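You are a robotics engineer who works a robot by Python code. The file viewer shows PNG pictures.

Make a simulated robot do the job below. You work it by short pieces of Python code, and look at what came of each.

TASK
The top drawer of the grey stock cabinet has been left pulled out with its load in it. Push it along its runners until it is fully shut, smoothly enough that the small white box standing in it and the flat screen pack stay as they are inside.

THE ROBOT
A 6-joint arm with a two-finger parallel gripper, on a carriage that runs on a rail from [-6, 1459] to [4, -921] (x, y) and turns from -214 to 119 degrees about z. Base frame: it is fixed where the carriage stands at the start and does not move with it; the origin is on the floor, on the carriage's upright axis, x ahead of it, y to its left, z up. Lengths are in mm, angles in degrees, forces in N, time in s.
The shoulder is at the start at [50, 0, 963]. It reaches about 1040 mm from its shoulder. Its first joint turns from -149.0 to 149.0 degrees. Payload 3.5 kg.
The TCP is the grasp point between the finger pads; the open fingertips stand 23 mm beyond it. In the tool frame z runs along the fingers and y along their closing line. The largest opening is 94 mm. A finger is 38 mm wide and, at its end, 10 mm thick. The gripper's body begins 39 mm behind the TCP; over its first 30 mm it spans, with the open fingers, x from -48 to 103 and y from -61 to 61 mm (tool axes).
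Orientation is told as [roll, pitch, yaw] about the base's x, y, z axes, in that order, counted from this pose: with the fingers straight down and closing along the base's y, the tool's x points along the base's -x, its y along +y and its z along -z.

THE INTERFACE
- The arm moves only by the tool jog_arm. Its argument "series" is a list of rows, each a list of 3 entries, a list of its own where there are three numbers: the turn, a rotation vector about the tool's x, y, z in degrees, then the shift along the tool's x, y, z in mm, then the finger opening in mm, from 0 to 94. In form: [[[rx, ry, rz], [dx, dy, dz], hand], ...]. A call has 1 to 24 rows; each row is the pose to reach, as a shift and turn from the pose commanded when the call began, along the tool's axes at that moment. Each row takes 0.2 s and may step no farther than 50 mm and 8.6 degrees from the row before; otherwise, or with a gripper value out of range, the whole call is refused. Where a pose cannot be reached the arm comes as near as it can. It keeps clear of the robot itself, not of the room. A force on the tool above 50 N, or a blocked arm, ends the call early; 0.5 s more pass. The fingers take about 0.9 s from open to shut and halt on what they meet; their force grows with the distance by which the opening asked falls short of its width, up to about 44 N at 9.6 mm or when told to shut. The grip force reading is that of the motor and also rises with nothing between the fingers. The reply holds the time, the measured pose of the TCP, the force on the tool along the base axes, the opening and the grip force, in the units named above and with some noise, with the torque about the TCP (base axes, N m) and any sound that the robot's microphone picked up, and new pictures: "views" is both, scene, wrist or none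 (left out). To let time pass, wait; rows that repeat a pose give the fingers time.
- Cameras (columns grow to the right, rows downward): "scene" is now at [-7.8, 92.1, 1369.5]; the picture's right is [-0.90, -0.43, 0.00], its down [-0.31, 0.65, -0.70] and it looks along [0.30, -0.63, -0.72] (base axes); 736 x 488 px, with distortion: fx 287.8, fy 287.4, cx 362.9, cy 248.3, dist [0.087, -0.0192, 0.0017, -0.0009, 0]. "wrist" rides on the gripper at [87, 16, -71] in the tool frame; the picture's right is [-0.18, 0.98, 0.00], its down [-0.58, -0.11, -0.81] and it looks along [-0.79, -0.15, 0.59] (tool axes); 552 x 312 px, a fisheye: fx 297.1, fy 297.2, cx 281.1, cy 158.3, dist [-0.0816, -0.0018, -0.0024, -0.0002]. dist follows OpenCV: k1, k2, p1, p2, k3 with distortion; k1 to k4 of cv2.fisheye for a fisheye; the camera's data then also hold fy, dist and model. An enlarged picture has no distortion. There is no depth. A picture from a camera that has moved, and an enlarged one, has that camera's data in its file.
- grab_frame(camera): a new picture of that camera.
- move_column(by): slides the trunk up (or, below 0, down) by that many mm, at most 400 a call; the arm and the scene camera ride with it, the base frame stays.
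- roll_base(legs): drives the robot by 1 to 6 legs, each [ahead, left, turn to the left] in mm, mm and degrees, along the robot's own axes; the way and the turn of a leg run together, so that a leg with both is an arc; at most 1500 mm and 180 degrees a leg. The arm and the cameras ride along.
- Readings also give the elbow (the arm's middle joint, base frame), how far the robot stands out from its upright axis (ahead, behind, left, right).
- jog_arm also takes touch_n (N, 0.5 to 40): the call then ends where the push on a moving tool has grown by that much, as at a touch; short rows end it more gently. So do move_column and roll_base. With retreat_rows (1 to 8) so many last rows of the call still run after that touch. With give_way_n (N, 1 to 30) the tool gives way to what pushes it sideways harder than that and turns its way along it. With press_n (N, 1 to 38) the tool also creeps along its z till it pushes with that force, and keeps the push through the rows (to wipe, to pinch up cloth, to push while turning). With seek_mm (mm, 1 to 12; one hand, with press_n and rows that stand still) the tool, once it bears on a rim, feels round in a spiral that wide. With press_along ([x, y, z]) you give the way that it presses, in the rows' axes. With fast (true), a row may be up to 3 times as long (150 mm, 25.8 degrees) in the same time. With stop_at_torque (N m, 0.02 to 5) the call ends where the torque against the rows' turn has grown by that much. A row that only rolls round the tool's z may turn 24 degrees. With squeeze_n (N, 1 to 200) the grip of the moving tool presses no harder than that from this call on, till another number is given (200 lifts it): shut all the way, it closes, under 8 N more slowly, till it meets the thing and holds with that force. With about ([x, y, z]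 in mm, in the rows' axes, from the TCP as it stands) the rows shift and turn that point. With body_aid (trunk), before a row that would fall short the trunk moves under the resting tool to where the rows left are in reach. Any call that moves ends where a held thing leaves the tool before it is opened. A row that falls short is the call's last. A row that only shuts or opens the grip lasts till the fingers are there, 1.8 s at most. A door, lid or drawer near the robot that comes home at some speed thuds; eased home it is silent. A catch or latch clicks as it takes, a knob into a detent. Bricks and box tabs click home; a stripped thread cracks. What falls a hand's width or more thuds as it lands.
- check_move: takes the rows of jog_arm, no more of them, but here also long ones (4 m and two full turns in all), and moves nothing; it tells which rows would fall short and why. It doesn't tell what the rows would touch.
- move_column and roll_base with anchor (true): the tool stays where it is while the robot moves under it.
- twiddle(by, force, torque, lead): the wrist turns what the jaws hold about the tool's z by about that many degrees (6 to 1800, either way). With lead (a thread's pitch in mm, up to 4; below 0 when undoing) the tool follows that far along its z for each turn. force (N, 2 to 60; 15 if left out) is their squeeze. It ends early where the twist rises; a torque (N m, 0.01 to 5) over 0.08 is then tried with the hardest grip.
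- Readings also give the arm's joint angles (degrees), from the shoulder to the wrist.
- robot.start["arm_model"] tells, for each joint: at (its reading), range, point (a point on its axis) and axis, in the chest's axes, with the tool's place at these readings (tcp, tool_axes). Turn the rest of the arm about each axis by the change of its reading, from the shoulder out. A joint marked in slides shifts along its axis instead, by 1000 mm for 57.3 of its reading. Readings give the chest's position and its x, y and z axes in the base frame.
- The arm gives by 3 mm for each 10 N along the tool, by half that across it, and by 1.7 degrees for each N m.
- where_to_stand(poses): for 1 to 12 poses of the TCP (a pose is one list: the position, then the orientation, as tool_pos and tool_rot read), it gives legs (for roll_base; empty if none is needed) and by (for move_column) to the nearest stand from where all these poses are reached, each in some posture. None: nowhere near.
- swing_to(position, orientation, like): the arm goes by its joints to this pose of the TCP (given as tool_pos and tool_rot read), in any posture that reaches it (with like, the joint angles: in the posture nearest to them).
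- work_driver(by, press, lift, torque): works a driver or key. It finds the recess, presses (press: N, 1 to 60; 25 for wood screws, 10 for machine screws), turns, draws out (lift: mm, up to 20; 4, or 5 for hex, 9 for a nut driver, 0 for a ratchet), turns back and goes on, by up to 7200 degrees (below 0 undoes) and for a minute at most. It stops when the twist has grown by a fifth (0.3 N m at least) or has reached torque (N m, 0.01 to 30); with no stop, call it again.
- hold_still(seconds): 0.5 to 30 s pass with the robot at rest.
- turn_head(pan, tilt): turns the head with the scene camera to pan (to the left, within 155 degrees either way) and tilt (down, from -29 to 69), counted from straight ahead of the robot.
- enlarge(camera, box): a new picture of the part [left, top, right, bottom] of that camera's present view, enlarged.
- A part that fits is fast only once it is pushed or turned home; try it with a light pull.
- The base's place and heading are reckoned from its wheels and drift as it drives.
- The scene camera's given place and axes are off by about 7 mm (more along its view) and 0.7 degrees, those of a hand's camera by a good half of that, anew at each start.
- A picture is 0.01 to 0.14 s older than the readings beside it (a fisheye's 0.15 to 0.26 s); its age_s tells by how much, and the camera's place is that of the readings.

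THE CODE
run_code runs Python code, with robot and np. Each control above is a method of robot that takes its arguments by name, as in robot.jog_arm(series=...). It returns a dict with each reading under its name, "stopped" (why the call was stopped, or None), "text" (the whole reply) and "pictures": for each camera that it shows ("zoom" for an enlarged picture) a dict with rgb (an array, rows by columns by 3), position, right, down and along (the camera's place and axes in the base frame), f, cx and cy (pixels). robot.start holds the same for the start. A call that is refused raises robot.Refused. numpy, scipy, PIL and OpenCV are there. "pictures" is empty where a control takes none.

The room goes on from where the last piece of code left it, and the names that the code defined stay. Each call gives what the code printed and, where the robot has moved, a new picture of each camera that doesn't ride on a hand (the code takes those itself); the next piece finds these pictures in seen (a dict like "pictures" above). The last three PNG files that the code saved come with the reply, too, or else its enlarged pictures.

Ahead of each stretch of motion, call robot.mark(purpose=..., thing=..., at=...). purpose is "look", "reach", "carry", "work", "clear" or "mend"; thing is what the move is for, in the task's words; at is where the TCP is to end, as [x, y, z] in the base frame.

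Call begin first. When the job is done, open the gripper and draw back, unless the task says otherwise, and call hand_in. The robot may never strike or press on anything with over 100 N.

Request:
begin()

```text
The code runs in /workdir/runs/start0.
t: 0.0
tool_pos: [538.7, 69.5, 791.2]
tool_rot: [0.0, 0.0, 0.0]
wrist_force: [0.1, 0.8, -0.6]
moment: [-0.02, 0.03, 0.01]
finger_gap: 93.9
grip_force: 0.0
joint angles: [-8.1, 0.0, 3.3, 2.0, 0.0, -90.0, 8.1]
elbow: [443.2, 54.5, 962.0]
trunk travel left (down, up): [-488.0, 482.0]
robot x, y, heading: [0.2, 3.4, -0.1]
stands out: [586.0, 287.0, 1669.0, 1132.0]
chest position: [0.0, 0.2, 963.6]
chest axes: [[1.0, 0.0, 0.0], [0.0, 1.0, 0.0], [0.0, 0.0, 1.0]]
head pan, tilt: [-64.5, 45.9]
at 0 s; pictures: scene
```

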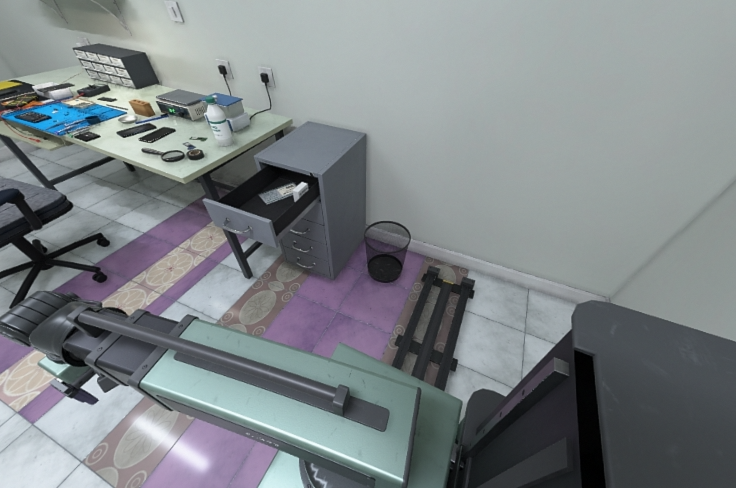

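```python
import json
s=robot.start
for k,v in s.items():
    if k!='pictures': print(k, v)
p=s['pictures']['scene']
print({k:v for k,v in p.items() if k!='rgb'})
from PIL import Image
z=robot.enlarge(camera='scene',box=[180,110,400,290])
z0=z['pictures']['zoom']
print({k:v for k,v in z0.items() if k!='rgb'}, z0['rgb'].shape)
z=robot.enlarge(camera='scene',box=[195,160,325,255])
z1=z['pictures']['zoom']
w=robot.grab_frame(camera='wrist')
Image.fromarray(z0['rgb']).save('z0.png');Image.fromarray(z1['rgb']).save('z1.png');Image.fromarray(w['pictures']['wrist']['rgb']).save('w0.png')
```

```text
stopped None
text t: 0.0
tool_pos: [538.7, 69.5, 791.2]
tool_rot: [0.0, 0.0, 0.0]
wrist_force: [0.1, 0.8, -0.6]
moment: [-0.02, 0.03, 0.01]
finger_gap: 93.9
grip_force: 0.0
joint angles: [-8.1, 0.0, 3.3, 2.0, 0.0, -90.0, 8.1]
elbow: [443.2, 54.5, 962.0]
trunk travel left (down, up): [-488.0, 482.0]
robot x, y, heading: [0.2, 3.4, -0.1]
stands out: [586.0, 287.0, 1669.0, 1132.0]
chest position: [0.0, 0.2, 963.6]
chest axes: [[1.0, 0.0, 0.0], [0.0, 1.0, 0.0], [0.0, 0.0, 1.0]]
head pan, tilt: [-64.5, 45.9]
t 0.0
tool_pos [538.7, 69.5, 791.2]
tool_rot [0.0, 0.0, 0.0]
wrist_force [0.1, 0.8, -0.6]
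moment [-0.02, 0.03, 0.01]
finger_gap 93.9
grip_force 0.0
joint angles [-8.1, 0.0, 3.3, 2.0, 0.0, -90.0, 8.1]
elbow [443.2, 54.5, 962.0]
trunk travel left (down, up) [-488.0, 482.0]
robot x, y, heading [0.2, 3.4, -0.1]
stands out [586.0, 287.0, 1669.0, 1132.0]
chest position [0.0, 0.2, 963.6]
chest axes [[1.0, 0.0, 0.0], [0.0, 1.0, 0.0], [0.0, 0.0, 1.0]]
head pan, tilt [-64.5, 45.9]
arm_model {'at': [-8.11, 0.0, 3.31, 2.03, -0.01, -90.0, 8.1], 'range': [[-147.0, 147.0], [0.0, 0.0], [0.0, 14.0], [0.0, 14.0], [-164.0, 164.0], [-115.0, 115.0], [-172.0, 172.0]], 'point': [[50.0, 0.0, -110.0], [50.0, 0.0, 0.0], [384.4, 47.6, 0.0], [439.4, 55.5, 0.0], [439.4, 55.5, 0.0], [538.4, 69.6, 0.0], [538.4, 69.6, -65.0]], 'axis': [[0.0, 0.0, -1.0], [0.0, 0.0, 0.0], [0.99, 0.141, 0.0], [0.99, 0.141, 0.0], [0.99, 0.141, 0.0], [0.141, -0.99, 0.0001], [0.0, -0.0001, -1.0]], 'slides': [False, False, True, True, False, False, False], 'tcp': [538.4, 69.6, -172.0], 'tool_axes': [[-1.0, -0.0001, 0.0], [0.0, 1.0, -0.0001], [0.0, -0.0001, -1.0]]}
{'position': array([  -7.8,   92.1, 1369.5]), 'right': array([-0.9023, -0.431 ,  0.    ]), 'down': array([-0.3096,  0.6481, -0.6958]), 'along': array([ 0.2999, -0.6278, -0.7182]), 'f': 287.8, 'cx': 362.9, 'cy': 248.3, 'fy': 287.4, 'dist': array([ 0.087 , -0.0192,  0.0017, -0.0009,  0.    ]), 'model': 'radial', 'age_s': 0.031}
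{'position': array([  -7.8,   92.1, 1369.5]), 'right': array([-0.9023, -0.431 ,  0.    ]), 'down': array([-0.3096,  0.6481, -0.6958]), 'along': array([ 0.2999, -0.6278, -0.7182]), 'f': 787.1, 'cx': 559.4, 'cy': 372.5, 'age_s': 0.031} (486, 736, 3)
at 0 s; pictures: z0.png, z1.png, w0.png
```

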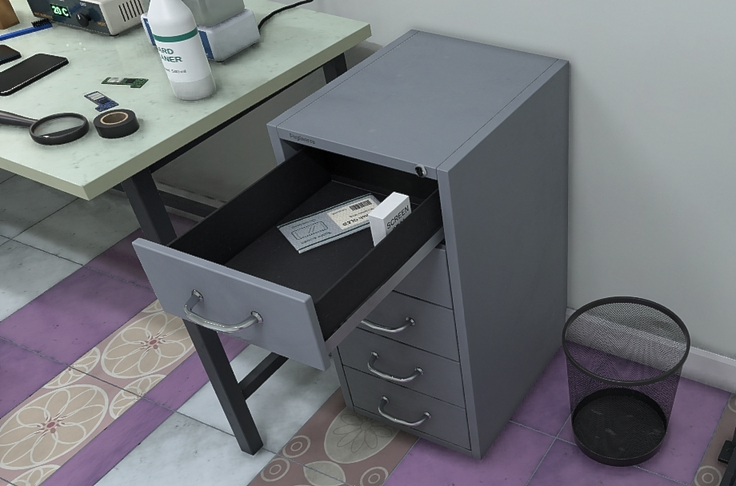

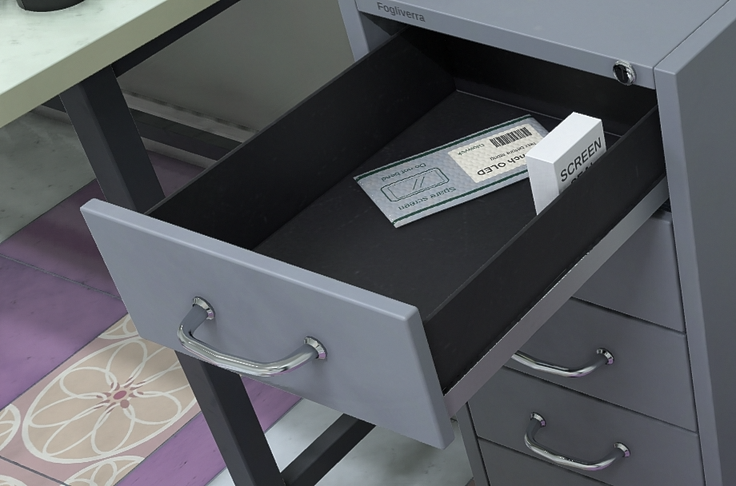

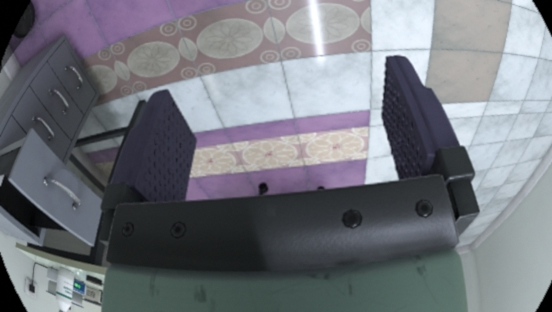

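```python
def zoom(cam,box,name):
    z=robot.enlarge(camera=cam,box=box)['pictures']['zoom']
    Image.fromarray(z['rgb']).save(name+'.png')
    print(name,{k:v for k,v in z.items() if k!='rgb'}, z['rgb'].shape)
    return z
def ray(p,u,v):
    d=np.array(p['right'])*(u-p['cx'])/p['f']+np.array(p['down'])*(v-p['cy'])/p.get('fy',p['f'])+np.array(p['along'])
    return np.array(p['position'],float),d/np.linalg.norm(d)
def onz(p,u,v,z):
    o,d=ray(p,u,v); return o+d*(z-o[2])/d[2]
def tri(*rs):
    A=np.zeros((3,3));b=np.zeros(3)
    for o,d in rs:
        M=np.eye(3)-np.outer(d,d);A+=M;b+=M@o
    x=np.linalg.solve(A,b)
    return x,[round(float(np.linalg.norm(np.cross(x-o,d))),1) for o,d in rs]
wz0=zoom('wrist',[0,110,130,260],'wz0')
wz1=zoom('wrist',[0,20,130,170],'wz1')
z2=zoom('scene',[265,210,375,290],'z2')
```

```text
wz0 {'position': array([452.2,  85.1, 861.2]), 'right': array([0.1835, 0.983 , 0.0012]), 'down': array([ 0.5826, -0.1097,  0.8053]), 'along': array([ 0.7918, -0.1471, -0.5928]), 'f': 225.3, 'cx': 482.9, 'cy': 68.7, 'age_s': 0.2} (552, 552, 3)
wz1 {'position': array([452.2,  85.1, 861.2]), 'right': array([0.1835, 0.983 , 0.0012]), 'down': array([ 0.5826, -0.1097,  0.8053]), 'along': array([ 0.7918, -0.1471, -0.5928]), 'f': 249.1, 'cx': 533.9, 'cy': 533.9, 'age_s': 0.2} (552, 552, 3)
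z2 {'position': array([  -7.8,   92.1, 1369.5]), 'right': array([-0.9023, -0.431 ,  0.    ]), 'down': array([-0.3096,  0.6481, -0.6958]), 'along': array([ 0.2999, -0.6278, -0.7182]), 'f': 1750.5, 'cx': 625.7, 'cy': 233.1, 'age_s': 0.031} (486, 736, 3)
at 0 s; pictures: wz0.png, wz1.png, z2.png
```

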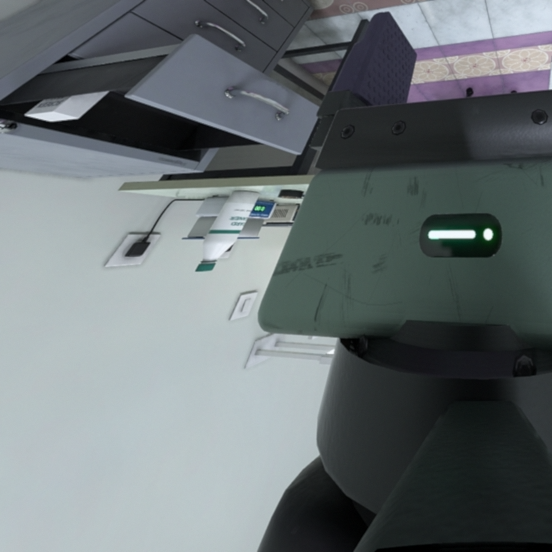

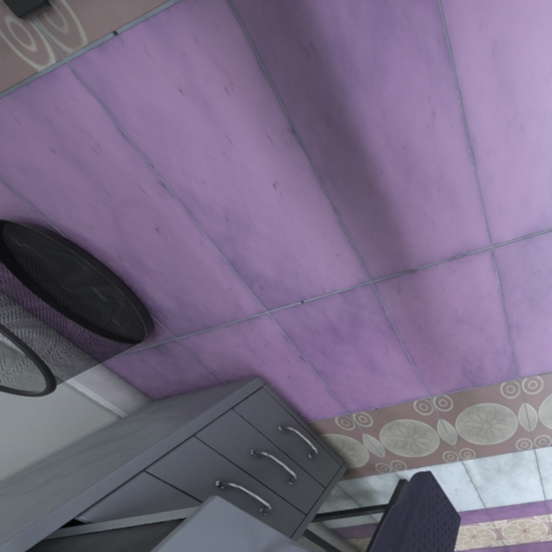

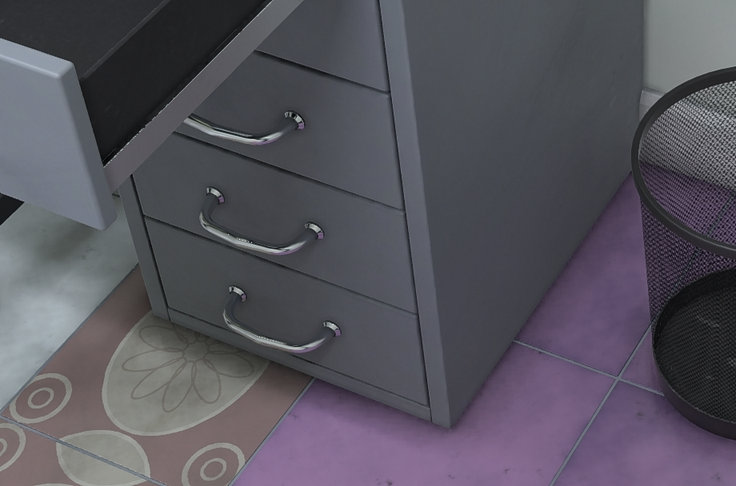

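```python
np.set_printoptions(precision=1,suppress=True)
print('floor FR',onz(z2,449,430,0),'FL',onz(z2,156,317,0))
FR=onz(z2,449,430,0)
# vertical edge height
for z in (700,720,740,760,780):
    print(z,'topFR',onz(z0,447,171,z),'FL',onz(z0,267,124,z),'BR',onz(z0,569,61,z),'BL',onz(z0,412,29,z))
print('drawer TR',tri(ray(z1,411,316),ray(wz0,125,96)))
print('drawer BR',tri(ray(z1,445,449),ray(wz0,194,34)))
print('drawer TL',tri(ray(z1,80,207),ray(wz0,300,155)))
print('handle R',tri(ray(z1,316,348),ray(wz0,229,93)))
print('handle L',tri(ray(z1,203,307),ray(wz0,279,116)))
print('floor FR',tri(ray(z2,449,430),ray(wz1,260,376)))
print('floor FL',tri(ray(z2,156,317),ray(wz1,349,467)))
wz2=zoom('wrist',[5,125,105,250],'wz2')
wz3=zoom('wrist',[30,160,95,220],'wz3')
z3=zoom('scene',[245,112,375,198],'z3')
```

```text
floor FR [ 604.6 -787.2    0. ] FL [ 952.8 -784.6    0. ]
700 topFR [ 622.  -815.5  700. ] FL [ 976.4 -810.8  700. ] BR [  614.2 -1252.8   700. ] BL [  967.7 -1248.3   700. ]
720 topFR [ 603.1 -788.4  720. ] FL [ 947.  -783.8  720. ] BR [  595.6 -1212.6   720. ] BL [  938.5 -1208.2   720. ]
740 topFR [ 584.3 -761.3  740. ] FL [ 917.6 -756.8  740. ] BR [  577.  -1172.4   740. ] BL [  909.4 -1168.2   740. ]
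760 topFR [ 565.5 -734.2  760. ] FL [ 888.2 -729.9  760. ] BR [  558.5 -1132.2   760. ] BL [  880.2 -1128.1   760. ]
780 topFR [ 546.7 -707.1  780. ] FL [ 858.8 -702.9  780. ] BR [  539.9 -1092.1   780. ] BL [  851.1 -1088.1   780. ]
drawer TR (array([ 634.2, -475.7,  696. ]), [5.1, 5.1])
drawer BR (array([ 634.1, -470. ,  570.1]), [6.2, 6.2])
drawer TL (array([ 929.3, -462.8,  701.2]), [3.4, 3.4])
handle R (array([ 729.2, -464.5,  638.1]), [5.0, 5.0])
handle L (array([ 834.6, -461.8,  639.8]), [4.0, 4.0])
floor FR (array([ 610.3, -787.7,   15.8]), [13.4, 13.4])
floor FL (array([ 948.8, -773.5,   29.6]), [13.9, 13.9])
wz2 {'position': array([452.2,  85.1, 861.2]), 'right': array([0.2, 1. , 0. ]), 'down': array([ 0.6, -0.1,  0.8]), 'along': array([ 0.8, -0.1, -0.6]), 'f': 488.2, 'cx': 896.1, 'cy': 175.8, 'age_s': 0.2} (552, 552, 3)
wz3 {'position': array([452.2,  85.1, 861.2]), 'right': array([0.2, 1. , 0. ]), 'down': array([ 0.6, -0.1,  0.8]), 'along': array([ 0.8, -0.1, -0.6]), 'f': 960.1, 'cx': 1280.3, 'cy': 115.4, 'age_s': 0.2} (552, 552, 3)
z3 {'position': array([  -7.8,   92.1, 1369.5]), 'right': array([-0.9, -0.4,  0. ]), 'down': array([-0.3,  0.6, -0.7]), 'along': array([ 0.3, -0.6, -0.7]), 'f': 1651.5, 'cx': 666.1, 'cy': 771.2, 'age_s': 0.031} (486, 736, 3)
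at 0 s; pictures: wz2.png, wz3.png, z3.png
```

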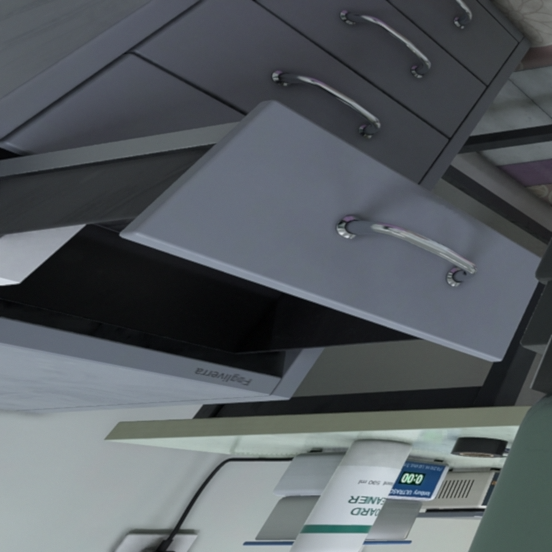

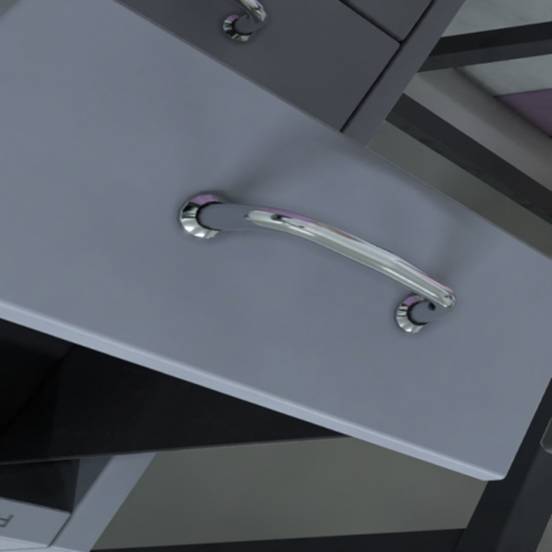

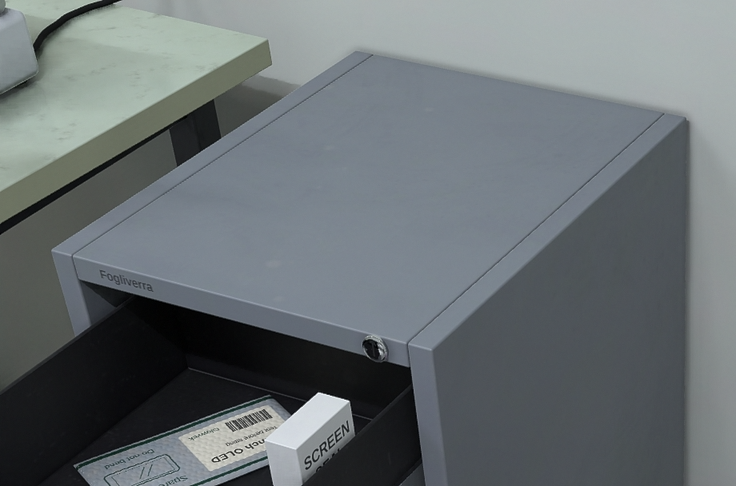

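```python
print('drawer TR',tri(ray(z1,408,318),ray(wz2,128,233)))
print('drawer BR',tri(ray(z1,443,449),ray(wz2,272,100)))
print('drawer TL',tri(ray(z1,80,208),ray(wz2,502,359)))
print('handle R',tri(ray(z1,316,348),ray(wz3,201,216)))
print('handle L',tri(ray(z1,203,307),ray(wz3,413,313)))
print('cab top FL',tri(ray(z3,52,250),ray(wz2,290,399)))
print('table corner',onz(z0,84,186,740),onz(z0,369,23,740), tri(ray(z3,268,39),ray(wz2,105,439)))
print('box corner',tri(ray(z1,553,163),ray(wz0,50,118)))
for z in (660,680): print([onz(z1,u,v,z) for u,v in [(526,155),(553,163),(601,120),(574,112)]])
poses=[[778,-400,675,-60,0,0],[775,-600,675,-60,0,0],[773,-785,675,-60,0,0]]
print(robot.where_to_stand(poses=poses)['text'])
```

```text
drawer TR (array([ 635.9, -474.5,  694.1]), [4.7, 4.7])
drawer BR (array([ 634.8, -469.3,  569.8]), [5.5, 5.5])
drawer TL (array([ 933.5, -465.8,  696.4]), [2.4, 2.4])
handle R (array([ 730.4, -465.7,  636.2]), [4.5, 4.5])
handle L (array([ 836.2, -463.5,  637.4]), [3.2, 3.2])
cab top FL (array([ 958.5, -788.1,  718.7]), [5.7, 5.7])
table corner [1036.8 -500.7  740. ] [ 1000.7 -1155.9   740. ] (array([ 1000.2, -1148.3,   746.7]), [7.4, 7.4])
box corner (array([ 651.5, -668.5,  701.5]), [10.3, 10.3])
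[array([ 703.9, -708.4,  660. ]), array([ 677.2, -708.5,  660. ]), array([ 676.3, -778.6,  660. ]), array([ 703.9, -778.9,  660. ])]
[array([ 683.8, -685.8,  680. ]), array([ 657.9, -686. ,  680. ]), array([ 657., -754.,  680.]), array([ 683.8, -754.4,  680. ])]
legs: None
by: None
at 0 s; pictures: scene
```

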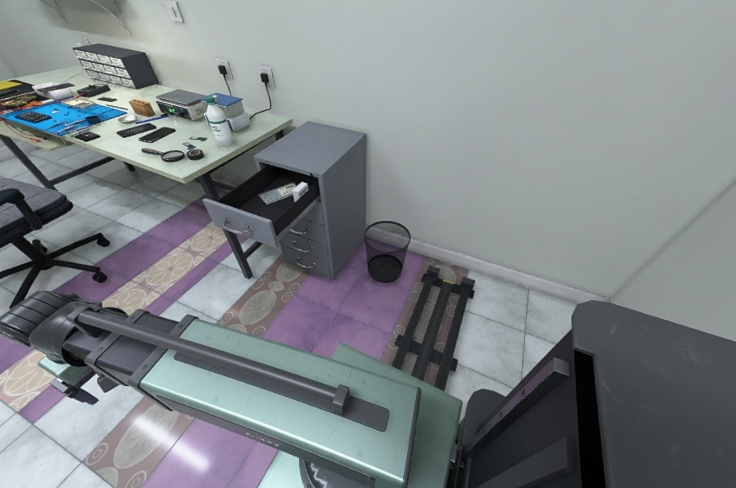

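```python
from scipy.spatial.transform import Rotation as Rot
R0=np.diag([-1.,1,-1])
def Rof(rpy): return Rot.from_euler('xyz',rpy,degrees=True).as_matrix()@R0
def row(p0,Ra,p,Rb,g):
    return [Rot.from_matrix(Ra.T@Rb).as_rotvec(degrees=True).tolist(),(Ra.T@(np.array(p,float)-np.array(p0,float))).tolist(),float(g)]
for rpy in ([-60,0,0],[-90,0,0],[-70,0,0],[-60,0,15],[0,-60,-90],[0,-60,-70],[0,0,0]):
    out=[]
    for ps in ([[778,-400,675]],[[773,-785,675]],[[778,-400,675],[773,-785,675]]):
        r=robot.where_to_stand(poses=[p+rpy for p in ps]); out.append((r['legs'],r['by']))
    print(rpy,out)
p0=s['tool_pos'];Ra=Rof(s['tool_rot'])
# the same poses relative to a stand 250 to the right and 202 lower
rows=[row(p0,Ra,[778,y+250,675+202],Rof([-60,0,0]),0) for y in (-400,-500,-600,-700,-785)]
print(robot.check_move(series=rows)['text'])
```

```text
[-60, 0, 0] [(None, None), (None, None), (None, None)]
[-90, 0, 0] [(None, None), (None, None), (None, None)]
[-70, 0, 0] [(None, None), (None, None), (None, None)]
[-60, 0, 15] [(None, None), (None, None), (None, None)]
[0, -60, -90] [(None, None), (None, None), (None, None)]
[0, -60, -70] [(None, None), (None, None), (None, None)]
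[0, 0, 0] [(None, None), (None, None), (None, None)]
would fall short: row 1, 2, 3, 4, 5 (row 1: the arm can't take that pose from this posture; short by 332.0 mm and 59.0 degrees; another posture of the arm reaches the last pose; with body_aid the robot looks for a place from which the rows are in reach)
at 0 s; pictures: scene
```

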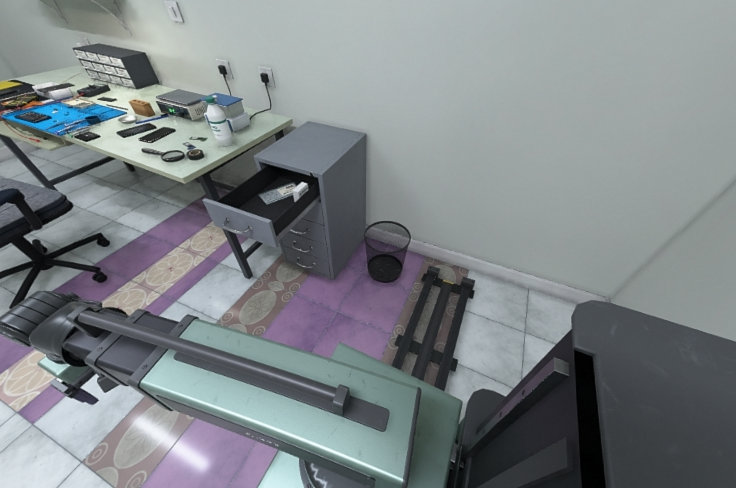

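```python
print(robot.where_to_stand(poses=[[538.7,69.5,791.2,0,0,0]])['text'])
print(robot.where_to_stand(poses=[[700,-100,791.2,0,0,0]])['text'])
print(robot.where_to_stand(poses=[[700,-100,691.2,0,0,0]])['text'])
print(robot.where_to_stand(poses=[[778,-400,677.4,-60,0,0],[773,-785,677.4,-60,0,0]])['text'])
def sm(t): return t*t*(3-2*t)
def wpath(p0,Ra,p1,Rb,n,g0,g1):
    w0=np.array(p0,float)-172*Ra[:,2]; w1=np.array(p1,float)-172*Rb[:,2]
    rv=Rot.from_matrix(Rb@Ra.T).as_rotvec(); rows=[]
    for i in range(1,n+1):
        a=sm(i/n); R=Rot.from_rotvec(rv*a).as_matrix()@Ra
        rows.append(row(p0,Ra,w0+(w1-w0)*a+172*R[:,2],R,g1))
    return rows,w0,w1
rows,w0,w1=wpath(p0,Ra,[778,-150,877.2],Rof([-60,0,0]),14,94,0)
print(w0,w1)
rows+=[row(p0,Ra,[778,y+250,877.2],Rof([-60,0,0]),0) for y in (-500,-600,-700,-785)]
print(robot.check_move(series=rows)['text'])
```

```text
legs: []
by: 0.0
legs: []
by: 0.0
legs: []
by: -100.0
legs: [[1.6, -369.8, 0.0]]
by: -200.0
[538.7  69.5 963.2] [778.   -1.  963.2]
every row is in reach
at 0 s; pictures: scene
```

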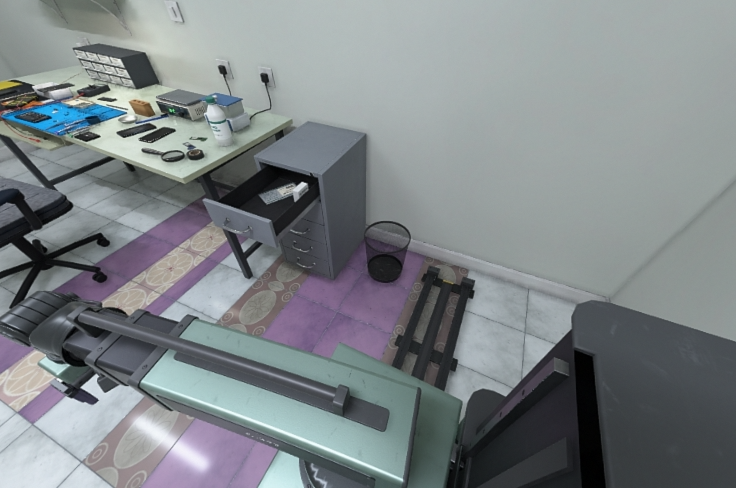

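```python
robot.mark(purpose='reach',thing='top drawer of the grey stock cabinet',at=[780,-415,675])
r=robot.roll_base(legs=[[1,-250,0]])
print(r['text'])
Image.fromarray(r['pictures']['scene']['rgb']).save('s1.png')
```

```text
t: 1.9
tool_pos: [539.5, -178.6, 790.6]
tool_rot: [0.0, 0.0, 0.1]
wrist_force: [-0.2, 0.2, -0.2]
moment: [-0.01, -0.03, -0.05]
finger_gap: 93.9
grip_force: 0.0
joint angles: [-8.1, 0.0, 3.3, 2.0, 0.0, -90.0, 8.1]
elbow: [437.7, -193.2, 964.9]
trunk travel left (down, up): [-488.0, 482.0]
robot x, y, heading: [2.7, -250.8, 0.0]
stands out: [586.0, 287.0, 1919.0, 882.0]
chest position: [1.0, -248.5, 962.3]
chest axes: [[1.0, 0.0015, 0.0], [-0.0015, 1.0, 0.0], [0.0, 0.0, 1.0]]
head pan, tilt: [-64.5, 45.9]
at 2 s; pictures: scene, s1.png
```

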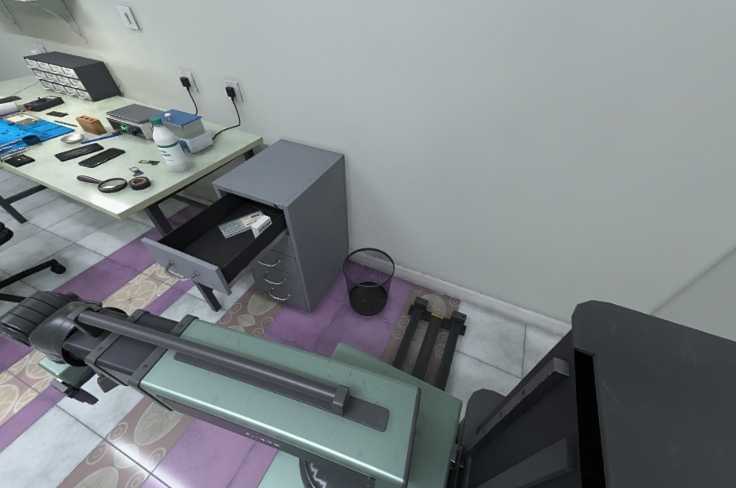

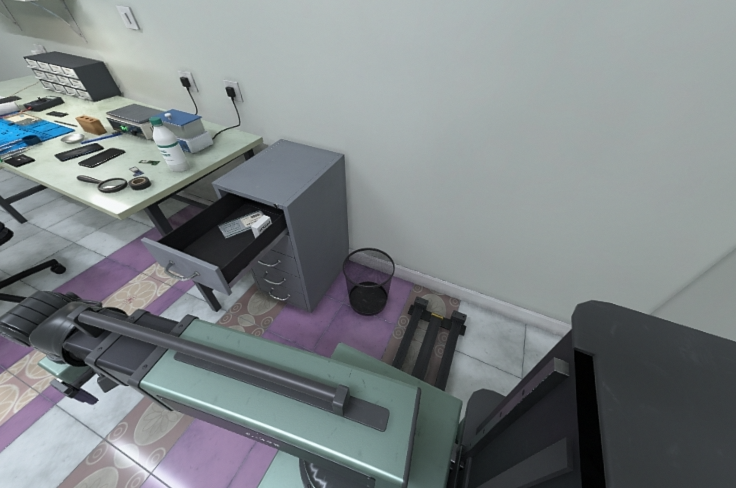

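```python
a0=zoom('scene',[130,180,310,305],'a0')
a1=zoom('scene',[205,185,300,250],'a1')
w=robot.grab_frame(camera='wrist');Image.fromarray(w['pictures']['wrist']['rgb']).resize((1104,624),Image.LANCZOS).save('w1.png')
```

```text
a0 {'position': array([  -6.8, -157.3, 1369.5]), 'right': array([-0.9, -0.4,  0. ]), 'down': array([-0.3,  0.6, -0.7]), 'along': array([ 0.3, -0.6, -0.7]), 'f': 1126.4, 'cx': 906.0, 'cy': 265.8, 'age_s': 0.045} (486, 736, 3)
a1 {'position': array([  -6.8, -157.3, 1369.5]), 'right': array([-0.9, -0.4,  0. ]), 'down': array([-0.3,  0.6, -0.7]), 'along': array([ 0.3, -0.6, -0.7]), 'f': 2167.8, 'cx': 1183.3, 'cy': 473.9, 'age_s': 0.045} (486, 736, 3)
at 2 s; pictures: a0.png, a1.png, w1.png
```

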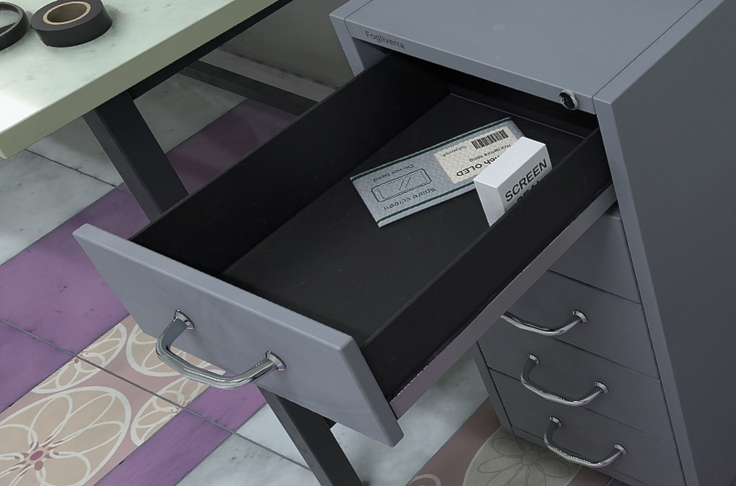

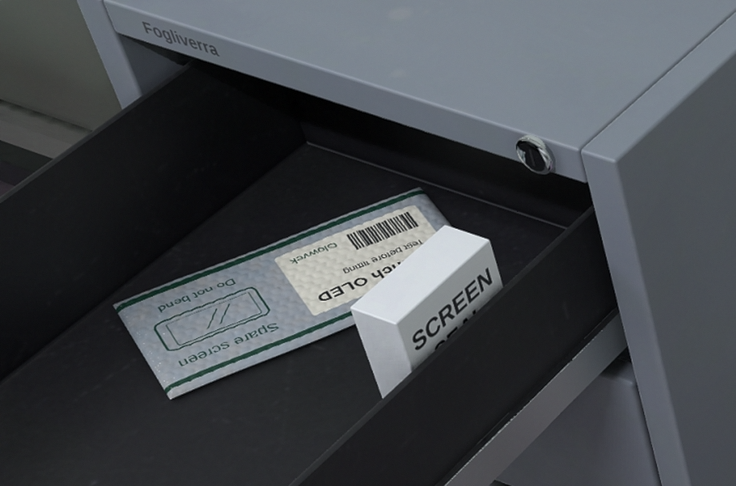

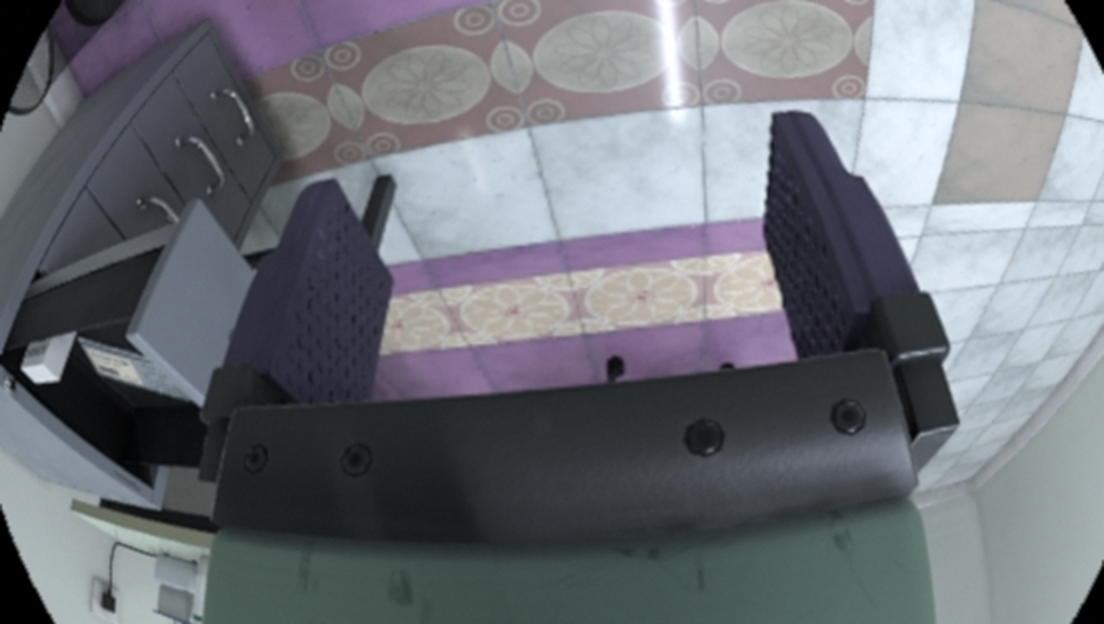

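```python
import cv2
W1=w['pictures']['wrist']
def fray(p,u,v):
    K=np.array([[p['f'],0,p['cx']],[0,p['fy'],p['cy']],[0,0,1]])
    x,y=cv2.fisheye.undistortPoints(np.array([[[u,v]]],float),K,np.array(p['dist'],float)).ravel()
    d=p['right']*x+p['down']*y+p['along']; return np.array(p['position'],float),d/np.linalg.norm(d)
print('TR',tri(ray(z1,408,318),ray(a0,342,349)),tri(ray(z1,408,318),ray(a0,342,349),ray(wz2,128,233),fray(W1,67,168)),tri(ray(wz2,128,233),fray(W1,67,168)))
print('BR',tri(ray(z1,443,449),ray(a0,392,447)),tri(ray(z1,443,449),ray(a0,392,447),ray(wz2,272,100),fray(W1,100,99)))
print('TL',tri(ray(z1,80,208),ray(a0,73,233)),tri(ray(z1,80,208),ray(a0,73,233),ray(wz2,502,359)))
print('hR',tri(ray(z1,316,348),ray(a0,276,361)),tri(ray(z1,316,348),ray(a0,276,361),ray(wz3,201,216)))
print('hL',tri(ray(z1,203,307),ray(a0,185,319)),tri(ray(z1,203,307),ray(a0,185,319),ray(wz3,413,313)))
print('cab FR',tri(ray(z3,432,350),ray(a1,615,162)))
print('cab FL',tri(ray(z3,52,250),ray(a0,330,14)))
print('rail bottom R',tri(ray(z3,410,367),ray(a1,587,182)))
print('box',tri(ray(z1,553,163),ray(a1,397,324)),tri(ray(z1,601,120),ray(a1,489,239)),tri(ray(z1,553,163),ray(a1,397,324),fray(W1,29,189)))
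print('pack',tri(ray(z1,354,178),ray(a1,114,305)),tri(ray(z1,396,227),ray(a1,170,400)))
print('side top', onz(a0,361,346,680),onz(a0,598,128,680),' left',onz(a0,129,239,680),onz(a0,392,53,680))
print('runner', onz(a0,397,418,575),onz(a0,617,199,575))
```

```text
TR (array([ 637.7, -478.6,  687.4]), [1.3, 1.3]) (array([ 636.4, -475.5,  695. ]), [5.7, 3.1, 3.9, 4.9]) (array([ 642.5, -482.3,  695.3]), [0.6, 0.6])
BR (array([ 640.1, -476.2,  556.4]), [1.3, 1.3]) (array([ 636.4, -472.3,  569. ]), [6.7, 3.6, 4.6, 5.6])
TL (array([ 951. , -477.8,  683.1]), [1.5, 1.5]) (array([ 938.5, -471.3,  693.8]), [3.2, 2.0, 3.0])
hR (array([ 738.7, -474.4,  623.6]), [1.5, 1.5]) (array([ 732.2, -469.3,  633.8]), [4.2, 1.8, 5.2])
hL (array([ 852.3, -476. ,  620.6]), [1.0, 1.0]) (array([ 840.1, -468.9,  634. ]), [3.4, 2.3, 4.1])
cab FR (array([ 617.7, -810.1,  704. ]), [1.4, 1.4])
cab FL (array([ 977.3, -810.2,  701.4]), [1.6, 1.6])
rail bottom R (array([ 640.5, -811.2,  682.8]), [1.5, 1.5])
box (array([ 659.4, -686.7,  680.2]), [1.2, 1.2]) (array([ 660.4, -756.8,  678.9]), [1.7, 1.7]) (array([ 671.4, -689.7,  681.1]), [10.7, 8.1, 18.8])
pack (array([ 926.4, -721.2,  562.2]), [1.7, 1.7]) (array([ 839. , -674. ,  566.4]), [1.1, 1.1])
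side top [ 635.2 -491.4  680. ] [ 630.6 -798.   680. ]  left [ 907.2 -495.8  680. ] [ 899.  -806.4  680. ]
runner [ 644.9 -494.2  575. ] [ 639.3 -808.4  575. ]
at 2 s; pictures: none, as the robot has not moved
```

```python
robot.mark(purpose='reach',thing='top drawer of the grey stock cabinet',at=[785,-425,671])
r=robot.move_column(by=-206)
print(r['text'])
p0=np.array(r['tool_pos']);Ra=Rof(r['tool_rot']);Rp=Rof([-60,0,0])
w0=p0-172*Ra[:,2]; w1=np.array([785,-425,0.])-172*Rp[:,2]; w1[2]=w0[2]
rv=Rot.from_matrix(Rp@Ra.T).as_rotvec(); rows=[];N=16
for i in range(1,N+1):
    t=i/N
    R=Rot.from_rotvec(rv*sm(min(1,t/.75))).as_matrix()@Ra
    a=np.array([sm(min(1,t/.85)),sm(np.clip((t-.3)/.7,0,1)),0])
    rows.append(row(p0,Ra,w0+(w1-w0)*a+172*R[:,2],R,0))
c=robot.check_move(series=rows)['text'];print(c, w1+172*Rp[:,2])
if r['stopped'] is None and 'every row is in reach' in c:
    r=robot.jog_arm(series=rows,views='wrist');print(r['text'])
    W2=r['pictures']['wrist']
    Image.fromarray(W2['rgb']).resize((1104,624),Image.LANCZOS).save('w2.png')
    b0=zoom('scene',[80,130,300,280],'b0')
```

```text
t: 4.6
tool_pos: [538.8, -179.6, 584.7]
tool_rot: [0.0, 0.0, 0.1]
wrist_force: [-0.4, 0.2, -0.4]
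moment: [0.02, 0.0, 0.01]
finger_gap: 93.9
grip_force: 0.0
joint angles: [-8.1, 0.0, 3.3, 2.0, 0.0, -90.0, 8.1]
elbow: [439.9, -195.0, 757.2]
trunk travel left (down, up): [-282.0, 688.0]
robot x, y, heading: [-0.5, -249.1, 0.2]
stands out: [586.0, 287.0, 1919.0, 881.0]
chest position: [1.7, -250.1, 755.7]
chest axes: [[1.0, 0.0015, 0.0], [-0.0015, 1.0, 0.0], [0.0, 0.0, 1.0]]
head pan, tilt: [-64.5, 45.9]
every row is in reach [ 785.  -425.   670.7]
t: 8.5
tool_pos: [784.5, -426.2, 670.8]
tool_rot: [-60.0, 0.0, -0.1]
wrist_force: [-1.4, -0.1, -0.8]
moment: [-0.02, 0.02, 0.0]
finger_gap: 0.0
grip_force: 33.3
joint angles: [2.2, 0.0, 10.2, 9.0, -60.0, -88.3, -0.9]
elbow: [686.3, -270.7, 758.2]
joints allow a turn about the tool's z of: [170.0, -170.0]
trunk travel left (down, up): [-282.0, 688.0]
robot x, y, heading: [-0.5, -249.1, 0.2]
stands out: [832.0, 287.0, 1919.0, 881.0]
chest position: [0.8, -251.3, 756.7]
chest axes: [[1.0, 0.0015, 0.0], [-0.0015, 1.0, 0.0], [0.0, 0.0, 1.0]]
head pan, tilt: [-64.5, 45.9]
b0 {'position': array([  -6.9, -158. , 1163.9]), 'right': array([-0.9, -0.4,  0. ]), 'down': array([-0.3,  0.6, -0.7]), 'along': array([ 0.3, -0.6, -0.7]), 'f': 944.9, 'cx': 906.1, 'cy': 382.9, 'age_s': 0.048} (486, 736, 3)
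at 9 s; pictures: scene, w2.png, b0.png
```

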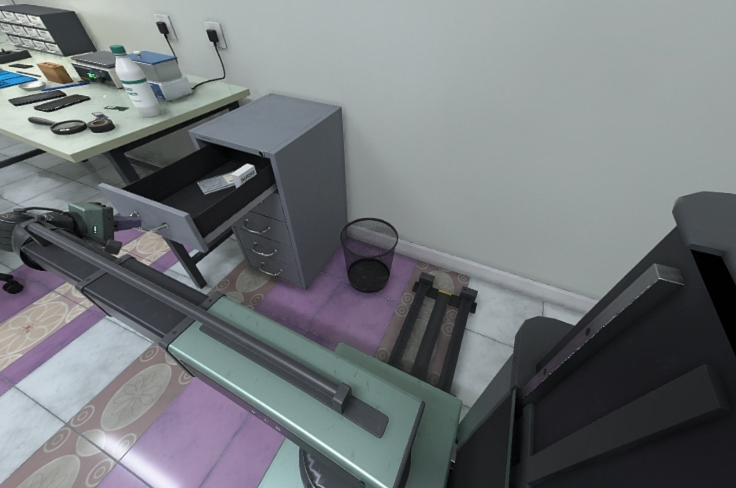

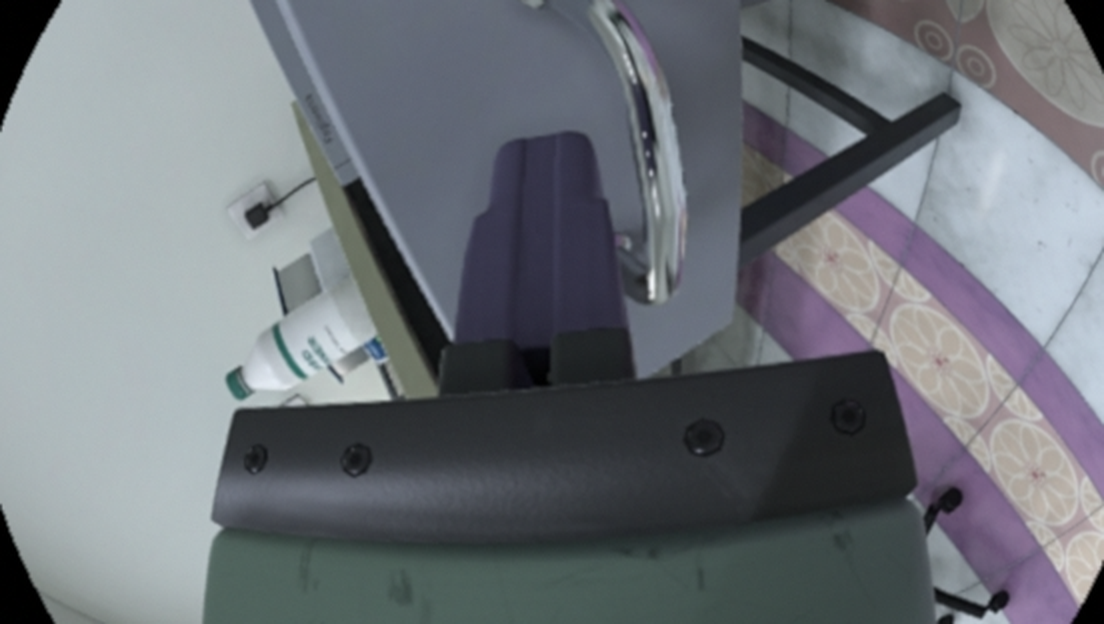

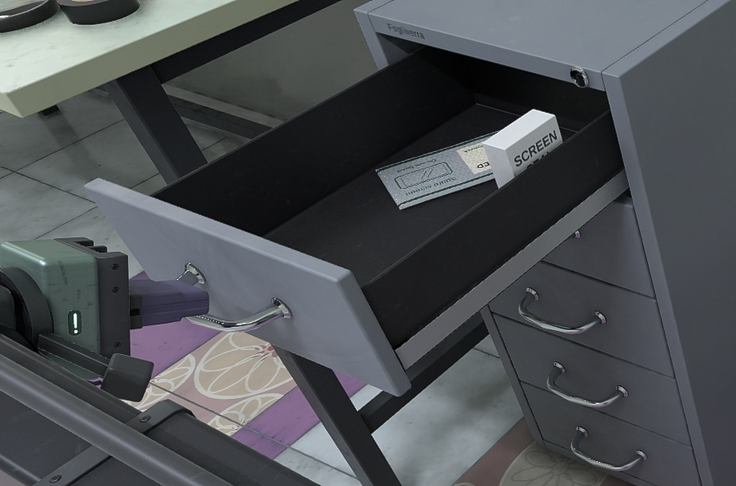

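```python
def proj(p,x):
    d=np.array(x)-p['position'];return np.array([p['cx']+p['f']*(d@p['right'])/(d@p['along']),p['cy']+p['f']*(d@p['down'])/(d@p['along'])])
tcp=np.array(r['tool_pos']);Rc=Rof(r['tool_rot'])
print('tip proj',[proj(b0,tcp+Rc@np.array([x,y,23])) for x in(-15,15) for y in (-10,10)])
print('TR',tri(ray(z1,408,318),ray(a0,342,349),ray(b0,337,282)))
print('TL',tri(ray(z1,80,208),ray(a0,73,233),ray(b0,85,186)))
print('hR',tri(ray(z1,316,348),ray(a0,276,361),ray(b0,282,308)))
print('hL',tri(ray(z1,203,307),ray(a0,185,319),ray(b0,195,274)),tri(ray(b0,195,274),fray(W2,312,126)))
print('cabFR',tri(ray(z3,432,350),ray(a1,615,162),ray(b0,619,77)))
print('cabFL',tri(ray(z3,52,250),ray(a0,330,14),ray(b0,354,10)))
print('box',tri(ray(z1,553,163),ray(a1,397,324),ray(b0,506,149)))
print('rail bottom',tri(ray(z3,410,367),ray(a1,587,182),ray(b0,606,91)))
print('sides',onz(b0,361,286,680),onz(b0,611,111,680),onz(b0,150,194,680),onz(b0,424,48,680))
print('runner',onz(b0,405,369,575),onz(b0,629,188,575))
```

```text
tip proj [array([181.3, 267.9]), array([181.8, 291. ]), array([205.8, 278. ]), array([206.1, 301.3])]
TR (array([ 634.3, -476.4,  691.8]), [2.1, 0.9, 1.3])
TL (array([ 948.1, -477.4,  686. ]), [2.6, 1.1, 2.5])
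hR (array([ 735.8, -473.4,  627.5]), [2.6, 0.9, 2.3])
hL (array([ 848.2, -474.4,  625. ]), [2.0, 0.4, 1.7]) (array([ 835.4, -470.3,  634.9]), [0.3, 0.3])
cabFR (array([ 611.8, -803.4,  710.9]), [2.4, 0.9, 1.8])
cabFL (array([ 971.1, -805.8,  706.2]), [2.4, 1.1, 1.5])
box (array([ 653.2, -681.7,  687.5]), [2.8, 0.6, 2.6])
rail bottom (array([ 634.2, -804.3,  690.2]), [2.7, 1.0, 1.9])
sides [ 631.1 -490.4  680. ] [ 620.7 -792.1  680. ] [ 899.3 -501.3  680. ] [ 886.8 -810.9  680. ]
runner [ 644.9 -497.1  575. ] [ 638.  -807.9  575. ]
at 9 s; pictures: none, as the robot has not moved
```

```python
dirv=np.array([-0.012,-1,0]);dirv/=np.linalg.norm(dirv)
def pushrows(steps): return [[[0,0,0],(Rp.T@(dirv*d)).tolist(),0] for d in np.cumsum(steps)]
print(robot.check_move(series=pushrows([40]*9))['text'])
robot.mark(purpose='work',thing='top drawer of the grey stock cabinet',at=[781,-772,671])
r=robot.jog_arm(series=pushrows([3,4,4,4,4,4,4]+[5]*16),touch_n=25,views='wrist');print(r['text'])
W3=r['pictures']['wrist']
Image.fromarray(W3['rgb']).resize((1104,624),Image.LANCZOS).save('w3.png')
c0=zoom('scene',[80,130,300,280],'c0')
c1=zoom('scene',[190,130,300,205],'c1')
```

```text
every row is in reach
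t: 13.5
tool_pos: [784.9, -529.0, 672.2]
tool_rot: [-60.1, -0.1, 0.1]
wrist_force: [0.5, 3.1, 0.4]
moment: [0.0, 0.02, 0.09]
finger_gap: 0.0
grip_force: 34.4
joint angles: [10.2, 0.0, 10.5, 9.3, -59.6, -81.2, -5.1]
elbow: [686.3, -360.7, 754.9]
joints allow a turn about the tool's z of: [170.0, -160.0]
trunk travel left (down, up): [-282.0, 688.0]
robot x, y, heading: [-0.5, -249.1, 0.2]
stands out: [832.0, 287.0, 1919.0, 881.0]
chest position: [0.8, -251.2, 756.7]
chest axes: [[1.0, 0.0015, -0.0001], [-0.0015, 1.0, -0.0002], [0.0001, 0.0002, 1.0]]
head pan, tilt: [-64.5, 45.9]
c0 {'position': array([  -6.8, -157.8, 1163.9]), 'right': array([-0.9, -0.4,  0. ]), 'down': array([-0.3,  0.6, -0.7]), 'along': array([ 0.3, -0.6, -0.7]), 'f': 944.9, 'cx': 906.1, 'cy': 382.9, 'age_s': 0.032} (486, 736, 3)
c1 {'position': array([  -6.8, -157.8, 1163.9]), 'right': array([-0.9, -0.4,  0. ]), 'down': array([-0.3,  0.6, -0.7]), 'along': array([ 0.3, -0.6, -0.7]), 'f': 1881.8, 'cx': 1118.8, 'cy': 762.6, 'age_s': 0.032} (486, 736, 3)
at 14 s; pictures: scene, w3.png, c0.png, c1.png
```

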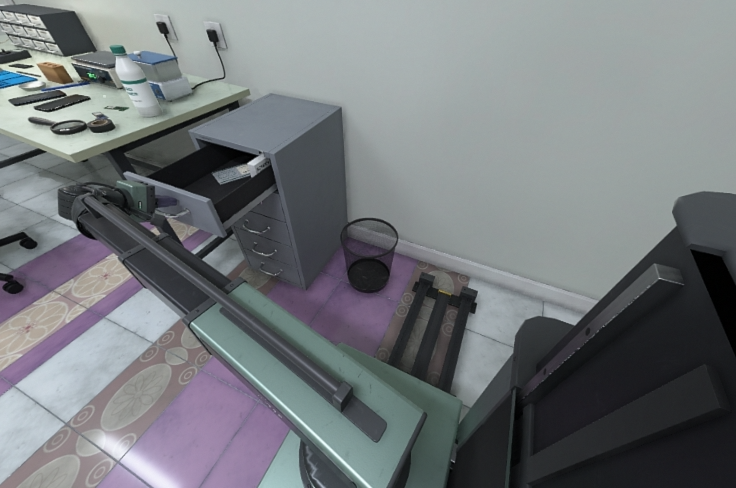

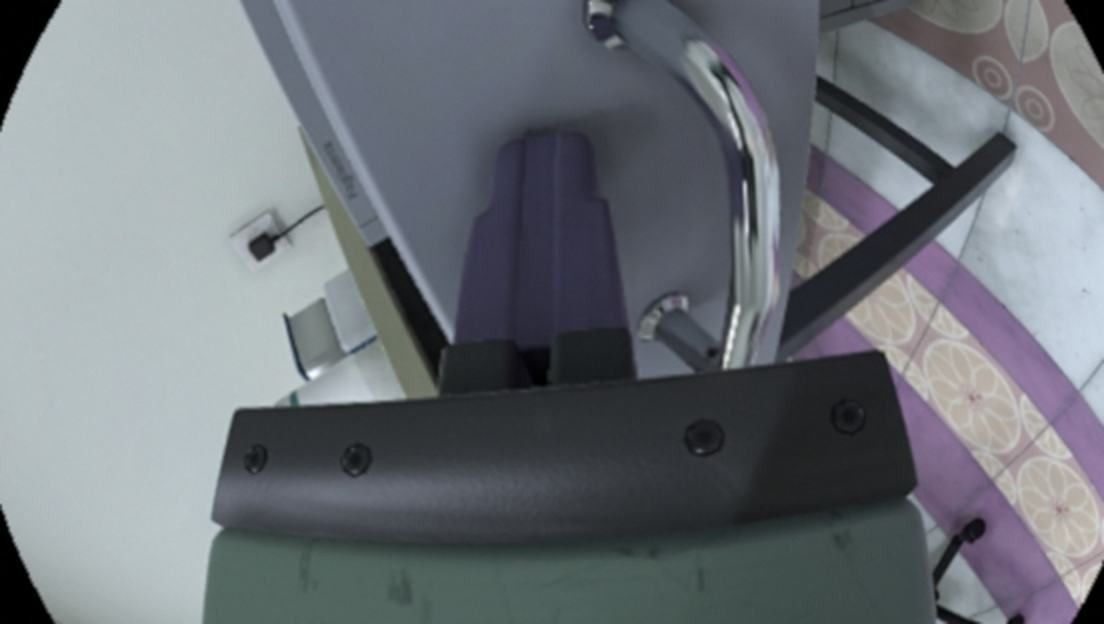

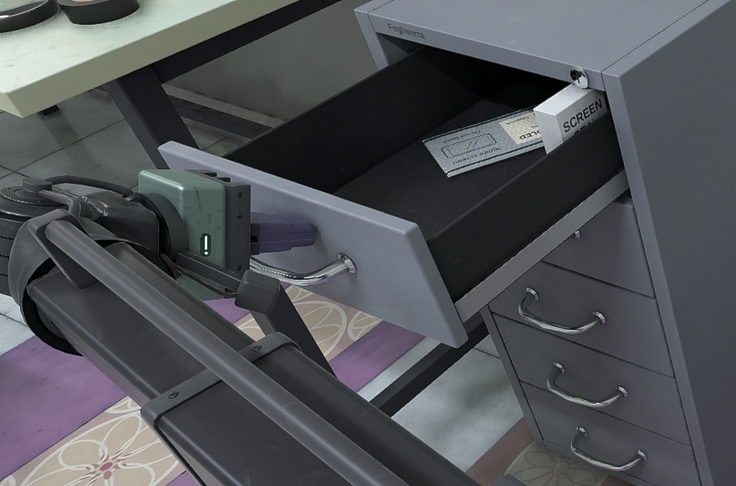

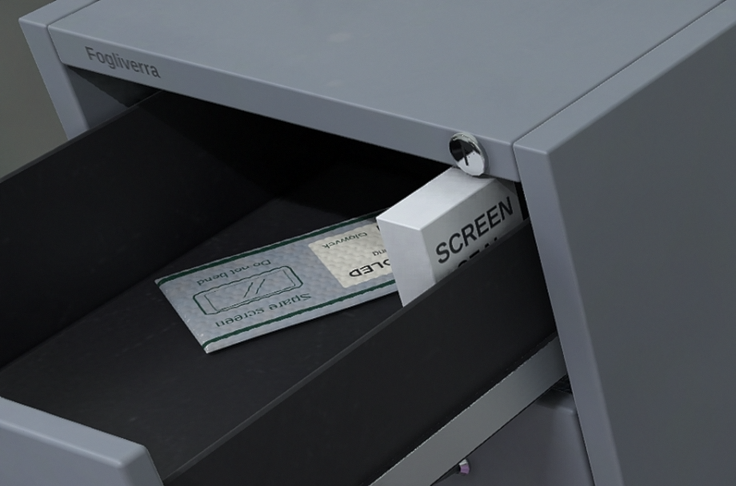

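```python
print('TR',onz(b0,337,282,691.8),onz(c0,408,233,691.8))
print('TL',onz(b0,85,186,686),onz(c0,158,148,686))
print('box',onz(b0,506,149,687.5),onz(c0,556,116,687.5))
print('pack',onz(b0,376,170,570),onz(c0,422,140,570),onz(b0,400,210,570),onz(c0,448,177,570))
print('cab',onz(c0,619,77,710.9))
```

```text
TR [ 636.1 -477.8  691.8] [ 634.3 -547.9  691.8]
TL [ 951.1 -480.3  686. ] [ 950.2 -548.8  686. ]
box [ 655.8 -685.6  687.5] [ 653.1 -751.6  687.5]
pack [ 920.5 -719.4  570. ] [ 921.  -788.1  570. ] [ 838.  -674.9  570. ] [ 837.6 -743.7  570. ]
cab [ 613.8 -806.4  710.9]
at 14 s; pictures: none, as the robot has not moved
```

```python
print('box c1',onz(c1,420,230,687.5))
def plane_img(p,x,y0,y1,z0_,z1_,sc=6):
    ys=np.arange(y0,y1,-1/sc);zs=np.arange(z1_,z0_,-1/sc)
    Y,Z=np.meshgrid(ys,zs);P=np.stack([np.full_like(Y,x),Y,Z],-1)-p['position']
    u=p['cx']+p['f']*(P@p['right'])/(P@p['along']);v=p['cy']+p['f']*(P@p['down'])/(P@p['along'])
    return cv2.remap(p['rgb'],u.astype('f4'),v.astype('f4'),cv2.INTER_CUBIC)
A=plane_img(b0,655.5,-665,-785,640,705);B=plane_img(c1,654.5,-665-69,-785-69,640,705)
im=np.vstack([A[:, :715],B[:, :715]]).copy()
for x in range(0,715,60): im[::4,x]=(255,0,0)
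for y in range(30,390,60): im[y,::4]=(255,0,0);im[y+A.shape[0],::4]=(255,0,0)
Image.fromarray(im).save('cmp.png')
```

```text
box c1 [ 654.5 -752.   687.5]
at 14 s; pictures: cmp.png
```

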